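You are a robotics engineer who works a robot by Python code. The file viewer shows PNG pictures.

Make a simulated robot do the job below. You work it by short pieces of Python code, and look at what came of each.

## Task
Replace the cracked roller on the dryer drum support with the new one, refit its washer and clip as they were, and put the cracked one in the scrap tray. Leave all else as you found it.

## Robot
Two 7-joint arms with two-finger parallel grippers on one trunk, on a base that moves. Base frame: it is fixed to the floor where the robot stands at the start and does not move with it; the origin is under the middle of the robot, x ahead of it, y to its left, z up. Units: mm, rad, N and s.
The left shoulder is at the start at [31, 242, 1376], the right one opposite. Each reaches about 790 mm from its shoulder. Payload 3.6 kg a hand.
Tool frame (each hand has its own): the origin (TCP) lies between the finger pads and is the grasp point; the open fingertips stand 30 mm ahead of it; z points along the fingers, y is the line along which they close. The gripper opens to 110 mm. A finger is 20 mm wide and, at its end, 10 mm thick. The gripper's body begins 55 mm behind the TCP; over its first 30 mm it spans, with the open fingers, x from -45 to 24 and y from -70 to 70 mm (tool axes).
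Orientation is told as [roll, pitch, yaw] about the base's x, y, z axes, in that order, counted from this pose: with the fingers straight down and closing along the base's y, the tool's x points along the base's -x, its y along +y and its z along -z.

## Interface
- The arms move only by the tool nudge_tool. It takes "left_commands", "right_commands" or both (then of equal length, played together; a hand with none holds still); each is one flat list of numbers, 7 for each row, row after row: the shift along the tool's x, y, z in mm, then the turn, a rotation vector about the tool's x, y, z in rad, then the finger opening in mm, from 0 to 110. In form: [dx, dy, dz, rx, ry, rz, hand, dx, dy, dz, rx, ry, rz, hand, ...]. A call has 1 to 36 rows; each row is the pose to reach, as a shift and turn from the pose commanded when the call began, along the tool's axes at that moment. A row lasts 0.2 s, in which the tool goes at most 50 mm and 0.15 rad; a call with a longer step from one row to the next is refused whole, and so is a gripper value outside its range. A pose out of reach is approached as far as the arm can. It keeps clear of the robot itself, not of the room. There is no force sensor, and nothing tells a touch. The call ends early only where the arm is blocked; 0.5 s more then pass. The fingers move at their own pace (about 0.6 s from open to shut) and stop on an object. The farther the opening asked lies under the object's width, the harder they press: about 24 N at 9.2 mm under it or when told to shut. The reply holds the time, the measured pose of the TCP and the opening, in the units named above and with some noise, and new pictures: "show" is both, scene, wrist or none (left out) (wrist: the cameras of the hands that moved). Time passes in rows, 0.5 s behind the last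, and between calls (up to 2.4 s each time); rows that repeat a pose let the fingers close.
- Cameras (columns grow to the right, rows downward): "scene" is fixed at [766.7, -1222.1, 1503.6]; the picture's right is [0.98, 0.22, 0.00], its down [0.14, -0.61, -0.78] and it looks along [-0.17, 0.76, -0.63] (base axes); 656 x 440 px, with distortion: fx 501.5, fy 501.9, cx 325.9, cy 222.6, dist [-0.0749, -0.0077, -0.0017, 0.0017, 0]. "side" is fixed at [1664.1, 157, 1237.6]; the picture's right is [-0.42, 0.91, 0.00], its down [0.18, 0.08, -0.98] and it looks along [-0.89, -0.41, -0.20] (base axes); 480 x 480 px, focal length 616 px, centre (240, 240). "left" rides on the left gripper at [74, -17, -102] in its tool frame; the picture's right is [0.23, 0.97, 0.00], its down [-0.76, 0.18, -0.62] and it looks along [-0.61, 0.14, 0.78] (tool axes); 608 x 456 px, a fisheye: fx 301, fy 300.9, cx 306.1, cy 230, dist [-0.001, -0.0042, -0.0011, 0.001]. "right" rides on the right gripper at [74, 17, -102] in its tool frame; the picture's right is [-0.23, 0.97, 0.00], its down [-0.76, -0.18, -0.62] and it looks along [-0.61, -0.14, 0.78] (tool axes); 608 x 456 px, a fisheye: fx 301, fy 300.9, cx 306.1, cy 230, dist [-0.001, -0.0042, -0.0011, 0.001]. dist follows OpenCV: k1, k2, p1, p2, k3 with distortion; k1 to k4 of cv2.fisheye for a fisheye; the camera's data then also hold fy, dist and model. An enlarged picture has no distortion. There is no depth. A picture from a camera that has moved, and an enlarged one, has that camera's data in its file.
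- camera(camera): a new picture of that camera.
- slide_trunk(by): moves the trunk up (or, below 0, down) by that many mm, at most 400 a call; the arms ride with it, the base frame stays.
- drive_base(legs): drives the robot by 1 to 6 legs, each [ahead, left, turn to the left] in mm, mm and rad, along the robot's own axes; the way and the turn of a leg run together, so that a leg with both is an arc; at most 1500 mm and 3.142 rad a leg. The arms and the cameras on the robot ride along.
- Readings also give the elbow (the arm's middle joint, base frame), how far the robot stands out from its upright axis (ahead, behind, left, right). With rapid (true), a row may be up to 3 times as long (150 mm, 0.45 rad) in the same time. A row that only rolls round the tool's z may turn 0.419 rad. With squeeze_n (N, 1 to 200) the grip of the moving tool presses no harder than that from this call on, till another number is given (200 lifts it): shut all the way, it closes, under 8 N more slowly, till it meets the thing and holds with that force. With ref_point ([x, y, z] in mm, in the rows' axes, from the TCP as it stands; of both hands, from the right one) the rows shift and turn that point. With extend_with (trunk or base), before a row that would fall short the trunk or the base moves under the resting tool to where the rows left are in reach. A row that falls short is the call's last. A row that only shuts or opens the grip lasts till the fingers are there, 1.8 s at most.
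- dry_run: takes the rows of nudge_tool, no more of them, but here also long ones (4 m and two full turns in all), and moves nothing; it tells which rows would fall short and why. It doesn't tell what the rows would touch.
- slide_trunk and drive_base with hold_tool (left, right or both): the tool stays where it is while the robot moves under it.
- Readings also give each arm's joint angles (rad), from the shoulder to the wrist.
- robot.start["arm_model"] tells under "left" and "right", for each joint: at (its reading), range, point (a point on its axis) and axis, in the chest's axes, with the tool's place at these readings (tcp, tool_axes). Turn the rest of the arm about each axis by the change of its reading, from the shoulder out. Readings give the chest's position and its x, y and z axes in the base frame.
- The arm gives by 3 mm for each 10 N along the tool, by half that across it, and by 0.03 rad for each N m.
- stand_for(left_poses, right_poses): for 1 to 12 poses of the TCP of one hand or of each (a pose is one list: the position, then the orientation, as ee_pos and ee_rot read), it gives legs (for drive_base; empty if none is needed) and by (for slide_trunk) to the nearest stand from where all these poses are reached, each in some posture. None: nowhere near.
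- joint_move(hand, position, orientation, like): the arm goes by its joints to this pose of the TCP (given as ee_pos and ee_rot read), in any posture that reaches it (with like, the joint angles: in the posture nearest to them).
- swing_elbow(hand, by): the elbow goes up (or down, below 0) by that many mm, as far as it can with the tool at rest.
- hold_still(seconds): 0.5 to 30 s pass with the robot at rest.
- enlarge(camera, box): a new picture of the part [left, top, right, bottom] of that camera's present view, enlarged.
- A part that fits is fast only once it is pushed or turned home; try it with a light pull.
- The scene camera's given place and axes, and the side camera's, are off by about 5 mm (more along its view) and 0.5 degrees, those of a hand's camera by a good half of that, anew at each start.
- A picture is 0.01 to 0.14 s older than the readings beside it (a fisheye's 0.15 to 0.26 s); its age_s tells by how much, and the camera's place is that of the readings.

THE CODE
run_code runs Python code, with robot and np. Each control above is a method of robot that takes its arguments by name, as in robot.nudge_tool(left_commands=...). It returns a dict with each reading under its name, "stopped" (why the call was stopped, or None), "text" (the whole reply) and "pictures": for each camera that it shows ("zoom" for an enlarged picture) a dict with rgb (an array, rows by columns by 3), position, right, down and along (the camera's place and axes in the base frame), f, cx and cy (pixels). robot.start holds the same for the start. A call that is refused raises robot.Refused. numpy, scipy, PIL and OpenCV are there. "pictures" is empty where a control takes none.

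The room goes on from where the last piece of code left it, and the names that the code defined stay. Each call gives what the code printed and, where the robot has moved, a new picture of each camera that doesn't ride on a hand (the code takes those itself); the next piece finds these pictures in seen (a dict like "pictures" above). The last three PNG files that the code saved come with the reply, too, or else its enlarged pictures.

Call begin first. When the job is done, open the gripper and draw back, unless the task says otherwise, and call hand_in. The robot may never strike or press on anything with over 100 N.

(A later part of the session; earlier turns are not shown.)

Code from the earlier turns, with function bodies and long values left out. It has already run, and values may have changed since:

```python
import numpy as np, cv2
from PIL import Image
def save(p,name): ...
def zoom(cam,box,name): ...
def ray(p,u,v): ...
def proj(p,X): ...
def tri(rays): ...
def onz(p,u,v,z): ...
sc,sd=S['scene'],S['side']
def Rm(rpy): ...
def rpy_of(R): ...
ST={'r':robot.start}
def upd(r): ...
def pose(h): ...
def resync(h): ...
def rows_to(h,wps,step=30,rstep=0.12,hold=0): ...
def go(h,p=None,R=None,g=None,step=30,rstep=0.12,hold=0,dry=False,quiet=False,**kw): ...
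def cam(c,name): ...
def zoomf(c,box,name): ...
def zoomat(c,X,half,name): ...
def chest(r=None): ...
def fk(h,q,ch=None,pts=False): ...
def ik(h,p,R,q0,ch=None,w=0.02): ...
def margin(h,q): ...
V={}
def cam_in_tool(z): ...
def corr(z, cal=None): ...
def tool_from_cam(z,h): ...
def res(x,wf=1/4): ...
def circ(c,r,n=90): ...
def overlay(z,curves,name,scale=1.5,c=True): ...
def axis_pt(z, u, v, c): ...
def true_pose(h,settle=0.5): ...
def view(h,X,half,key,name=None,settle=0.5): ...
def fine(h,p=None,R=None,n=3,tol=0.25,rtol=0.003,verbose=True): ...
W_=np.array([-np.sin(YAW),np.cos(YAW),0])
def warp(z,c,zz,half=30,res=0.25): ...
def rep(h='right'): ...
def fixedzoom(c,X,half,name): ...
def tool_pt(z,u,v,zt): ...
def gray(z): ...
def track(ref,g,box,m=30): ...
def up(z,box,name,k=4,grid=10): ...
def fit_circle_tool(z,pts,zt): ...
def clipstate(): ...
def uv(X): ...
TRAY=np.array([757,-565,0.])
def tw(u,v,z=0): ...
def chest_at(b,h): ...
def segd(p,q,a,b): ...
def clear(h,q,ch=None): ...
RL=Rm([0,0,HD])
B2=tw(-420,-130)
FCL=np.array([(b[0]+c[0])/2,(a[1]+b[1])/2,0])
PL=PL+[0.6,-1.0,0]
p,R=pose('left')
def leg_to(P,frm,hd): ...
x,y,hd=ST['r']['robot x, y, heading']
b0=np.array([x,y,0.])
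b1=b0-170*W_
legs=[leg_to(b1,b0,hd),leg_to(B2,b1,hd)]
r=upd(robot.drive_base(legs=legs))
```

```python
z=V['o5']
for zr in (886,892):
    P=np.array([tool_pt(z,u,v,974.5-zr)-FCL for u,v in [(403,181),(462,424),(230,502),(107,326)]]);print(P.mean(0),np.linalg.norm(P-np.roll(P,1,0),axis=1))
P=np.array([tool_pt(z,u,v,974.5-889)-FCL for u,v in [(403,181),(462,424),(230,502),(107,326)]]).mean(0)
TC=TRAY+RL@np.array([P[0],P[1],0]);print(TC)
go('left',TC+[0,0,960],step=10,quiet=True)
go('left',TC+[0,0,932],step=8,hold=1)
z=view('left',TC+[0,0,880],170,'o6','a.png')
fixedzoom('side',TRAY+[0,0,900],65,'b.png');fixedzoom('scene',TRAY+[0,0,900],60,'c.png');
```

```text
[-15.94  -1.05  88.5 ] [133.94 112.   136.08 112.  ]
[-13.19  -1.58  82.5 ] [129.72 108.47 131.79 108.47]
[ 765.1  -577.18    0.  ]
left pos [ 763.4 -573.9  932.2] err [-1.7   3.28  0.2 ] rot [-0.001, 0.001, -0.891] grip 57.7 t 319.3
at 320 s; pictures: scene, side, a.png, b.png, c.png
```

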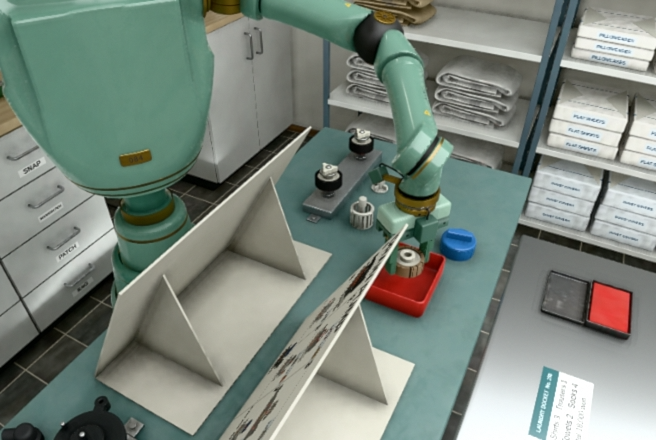

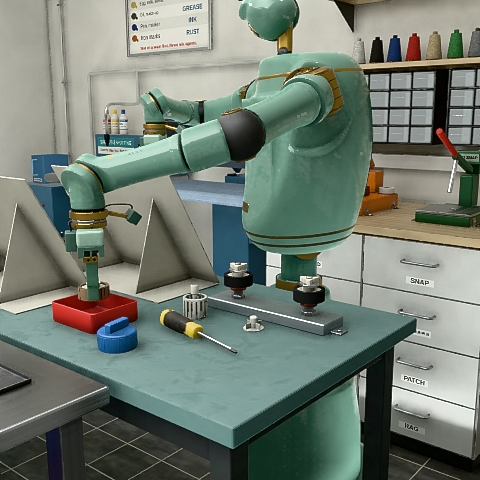

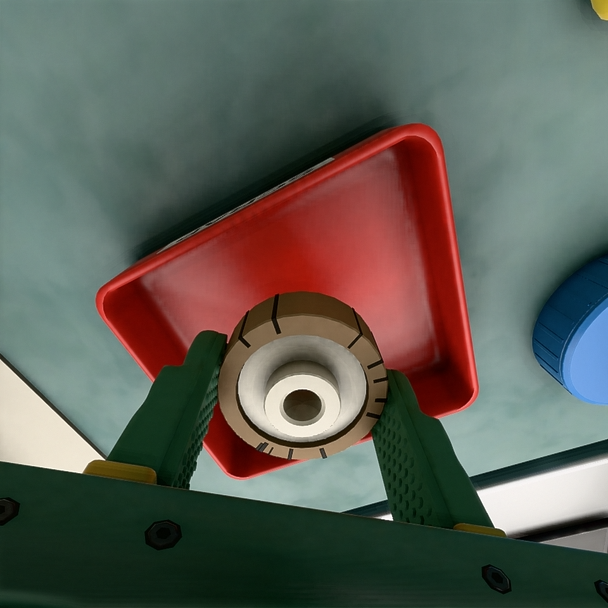

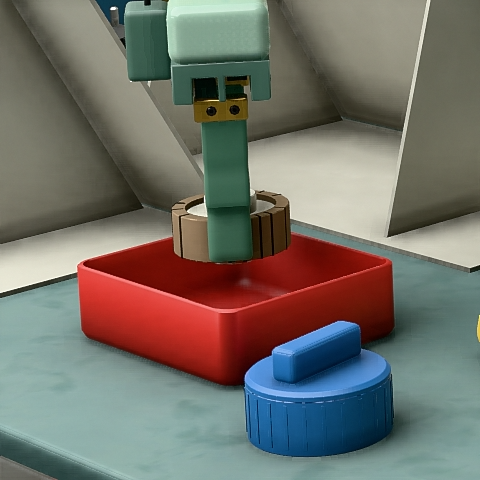

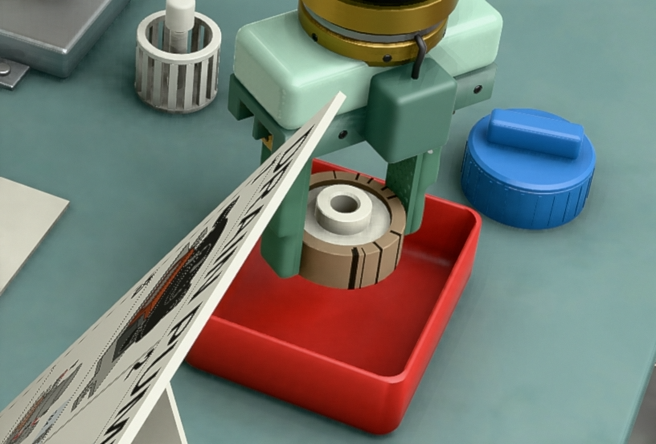

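```python
go('left',TC+[0,0,899],step=5,hold=1);upd(robot.hold_still(seconds=0.5))
z=fixedzoom('side',TRAY+[0,0,915],45,'b.png');ref=gray(z)
for zz in (897,895.5,894,893,892,891,890,889):
    go('left',TC+[0,0,zz],step=1,hold=1,quiet=True);upd(robot.hold_still(seconds=0.5))
    z=fixedzoom('side',TRAY+[0,0,915],45,'b.png');d=track(ref,gray(z),(120,60,270,190),m=40)
    print(zz,pose('left')[0],d)
    if zz<=894 and (899-zz)-d[0][1]/2.8>1.6: break
fixedzoom('scene',TRAY+[0,0,880],50,'c.png');
```

```text
left pos [ 764.1 -575.4  896.6] err [-1.    1.78 -2.4 ] rot [-0.001, 0.001, -0.891] grip 57.7 t 321.4
897 [ 763.2 -576.3  894.7] (array([1.15, 4.91]), 0.991)
895.5 [ 765.5 -575.2  894.2] (array([1.97, 9.25]), 0.987)
894 [ 766.5 -575.6  892.5] (array([-0.11, 13.19]), 0.985)
893 [ 764.7 -575.9  892.4] (array([ 0.01, 12.75]), 0.986)
892 [ 764.7 -575.8  892.4] (array([ 0.45, 12.87]), 0.978)
at 328 s; pictures: scene, side, b.png, c.png
```

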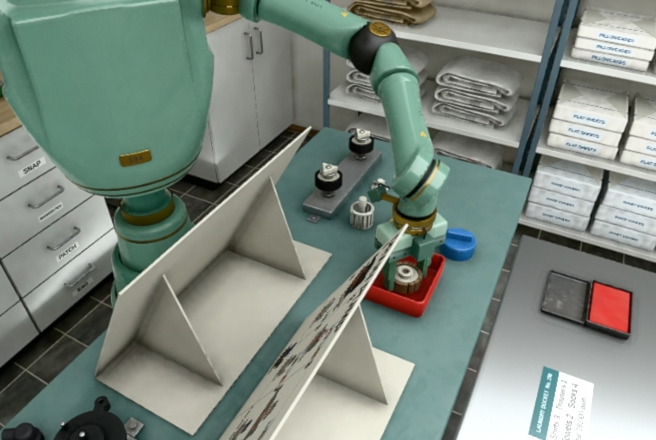

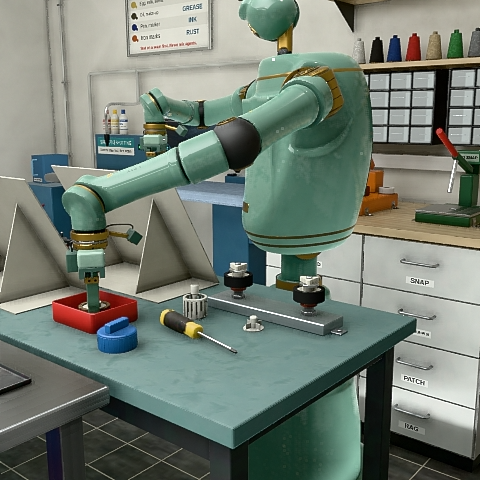

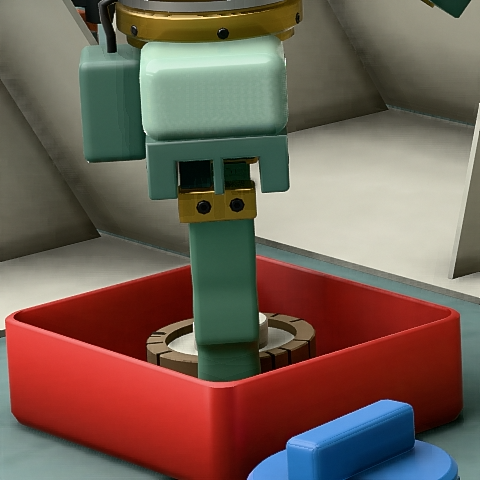

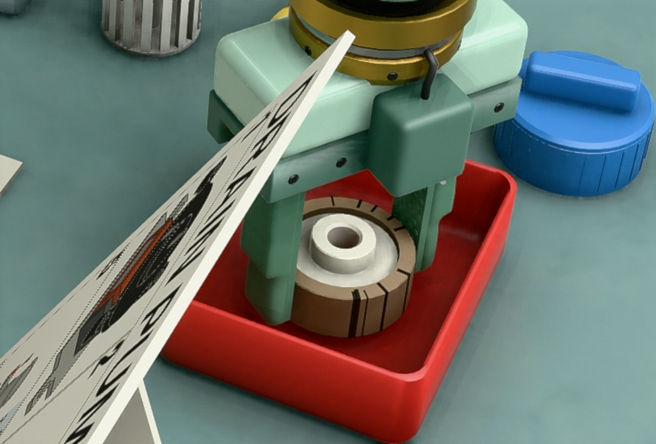

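```python
go('left',TC+[0,0,893.8],step=1,hold=1,quiet=True)
go('left',g=70,hold=3)
go('left',TC+[0,0,935],step=6,quiet=True)
go('left',TC+[0,0,990],step=15,quiet=True)
go('left',tw(228,-90,1015),RL,g=110,step=18,quiet=True)
go('left',tw(200,20,1040),RL,step=20,quiet=True)
go('left',tw(90,130,1080),RL,step=20,hold=1)
upd(robot.hold_still(seconds=2))
fixedzoom('scene',TRAY+[0,0,880],50,'c.png');
```

```text
left pos [ 764.9 -576.1  892.6] err [-0.2   1.08 -1.2 ] rot [0.0, 0.004, -0.892] grip 69.5 t 329.8
left pos [ 693.7 -256.9 1078.6] err [-1.32  0.12 -1.4 ] rot [0.001, 0.001, -0.891] grip 109.5 t 338.0
at 340 s; pictures: scene, side, c.png
```

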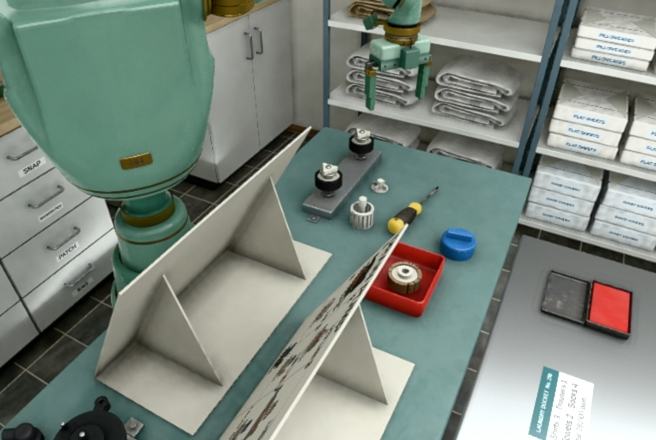

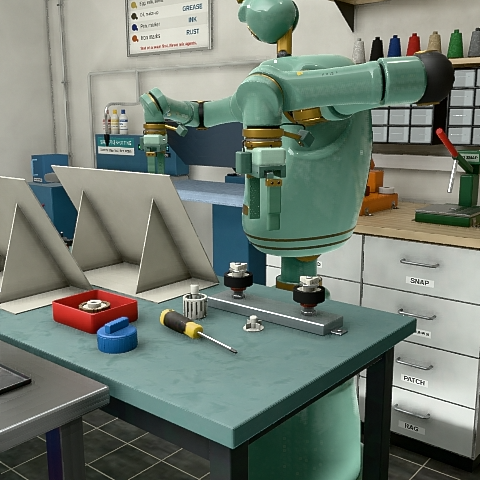

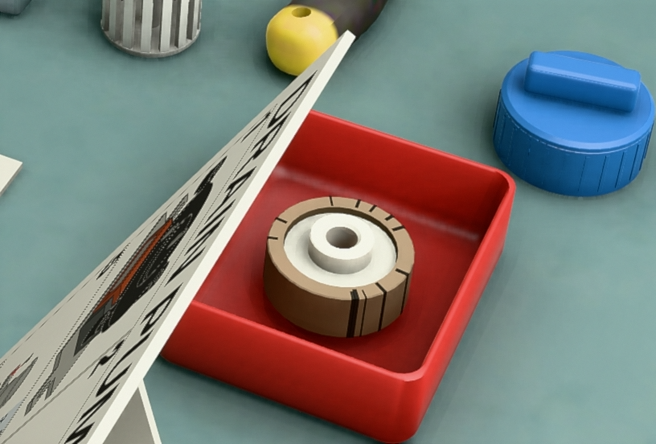

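```python
r=upd(robot.drive_base(legs=[[-220,72,0],[-105,134,0]]));print(r['stopped'],r['robot x, y, heading'],r['left_ee_pos'],r['right_ee_pos'],r['left_grip_width'],r['right_grip_width'])
resync('left');resync('right')
upd(robot.hold_still(seconds=2))
def ld(n): return np.array(Image.open('pics/'+n).convert('RGB'))
z1=zoom('scene',[260,110,440,240],'s.png');z2=zoom('side',[170,240,360,360],'s.png');z3=zoom('side',[205,250,285,320],'s.png');z4=zoom('side',[275,260,345,330],'s.png')
Image.fromarray(np.hstack([ld('002_zoom.png'),z1['rgb']])).save('a.png')
Image.fromarray(np.vstack([np.hstack([ld('006_zoom.png'),z3['rgb']]),np.hstack([ld('007_zoom.png'),z4['rgb']])])).save('b.png')
print('clip A',track(gray({'rgb':ld('006_zoom.png')}),gray(z3),(150,112,256,152)),'stack B',track(gray({'rgb':ld('007_zoom.png')}),gray(z4),(165,105,305,190)))
n1=robot.camera(camera='scene')['pictures']['scene']
Image.fromarray(np.hstack([sc['rgb'],n1['rgb']])).save('c.png')
```

```text
None [105.6, -4.1, -0.921] [661.7, 124.1, 1079.2] [81.0, -461.7, 1079.3] 109.5 109.7
clip A (array([ 0.  , -0.02]), 0.993) stack B (array([-0.01, -0.01]), 0.999)
at 346 s; pictures: scene, side, a.png, b.png, c.png
```

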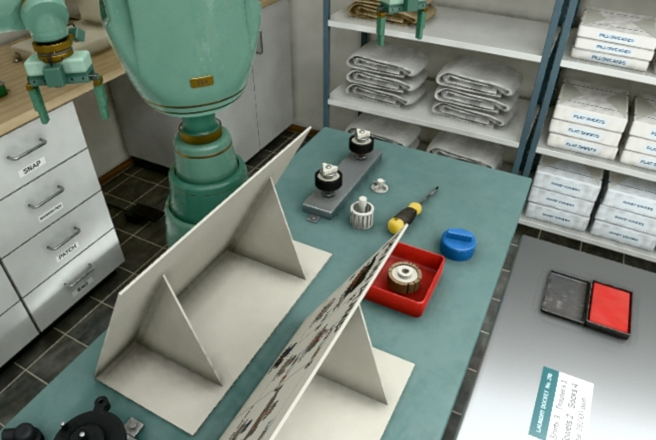

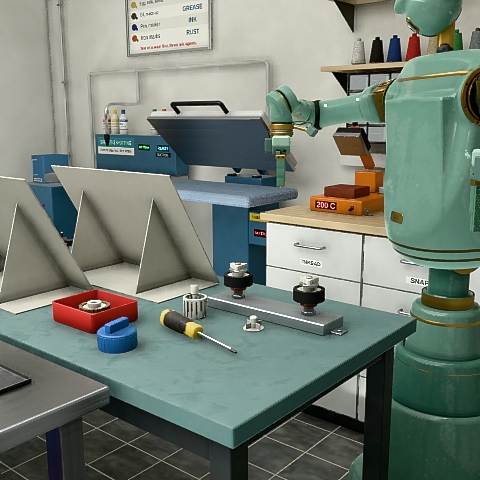

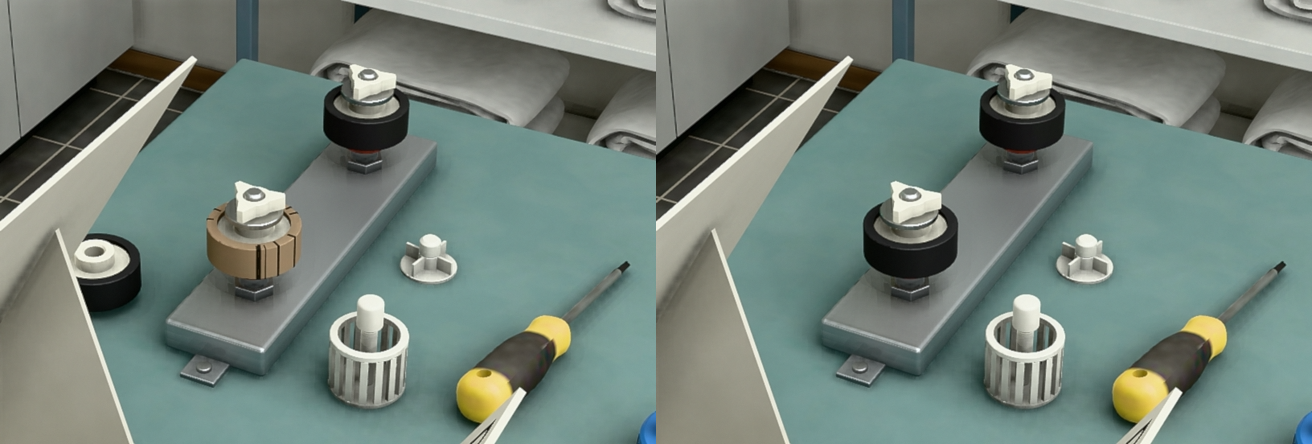

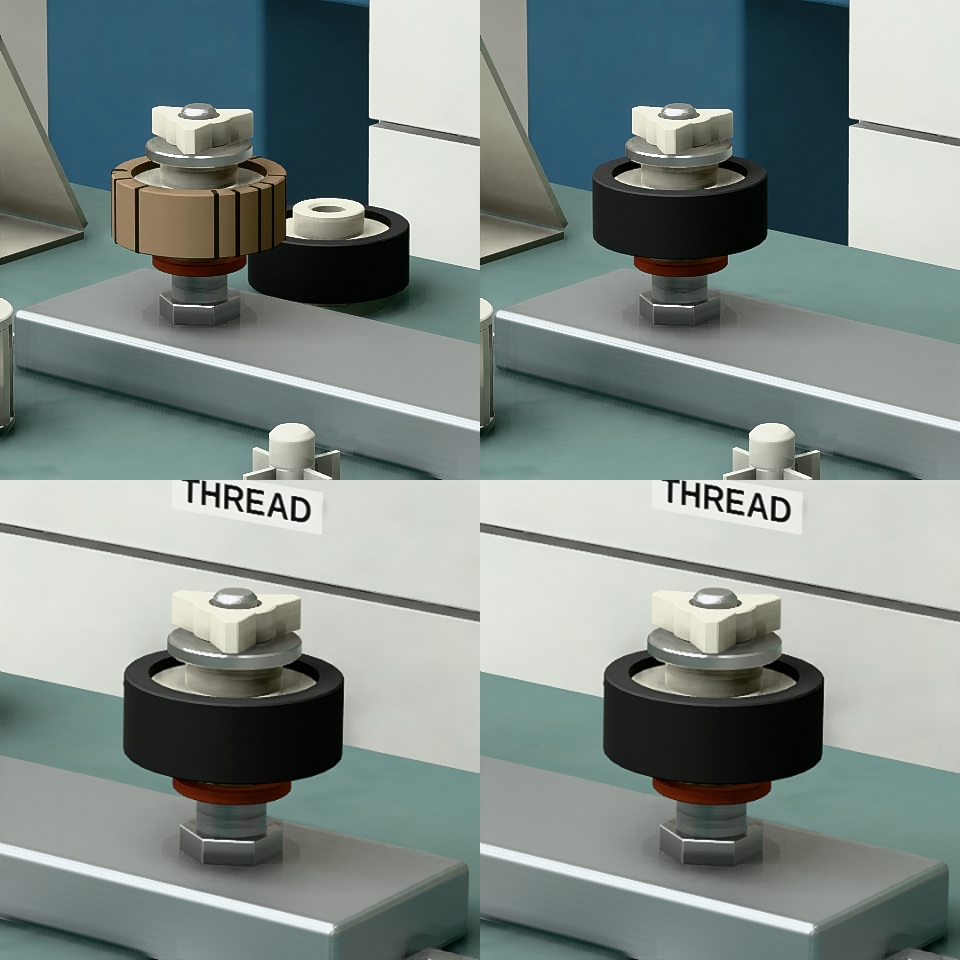

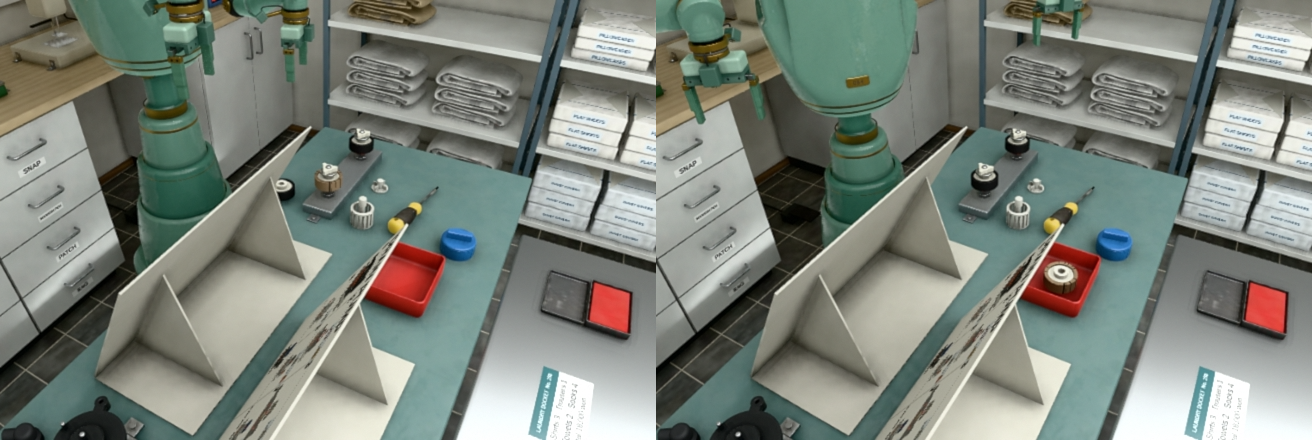

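```python
zoom('scene',[95,175,200,250],'a.png');
```

```text
at 346 s; pictures: a.png
```

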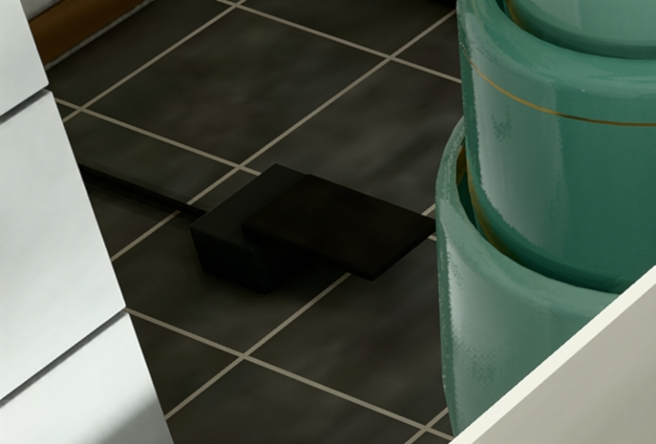

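Request:
hand_in()

```text
Handed in.
```

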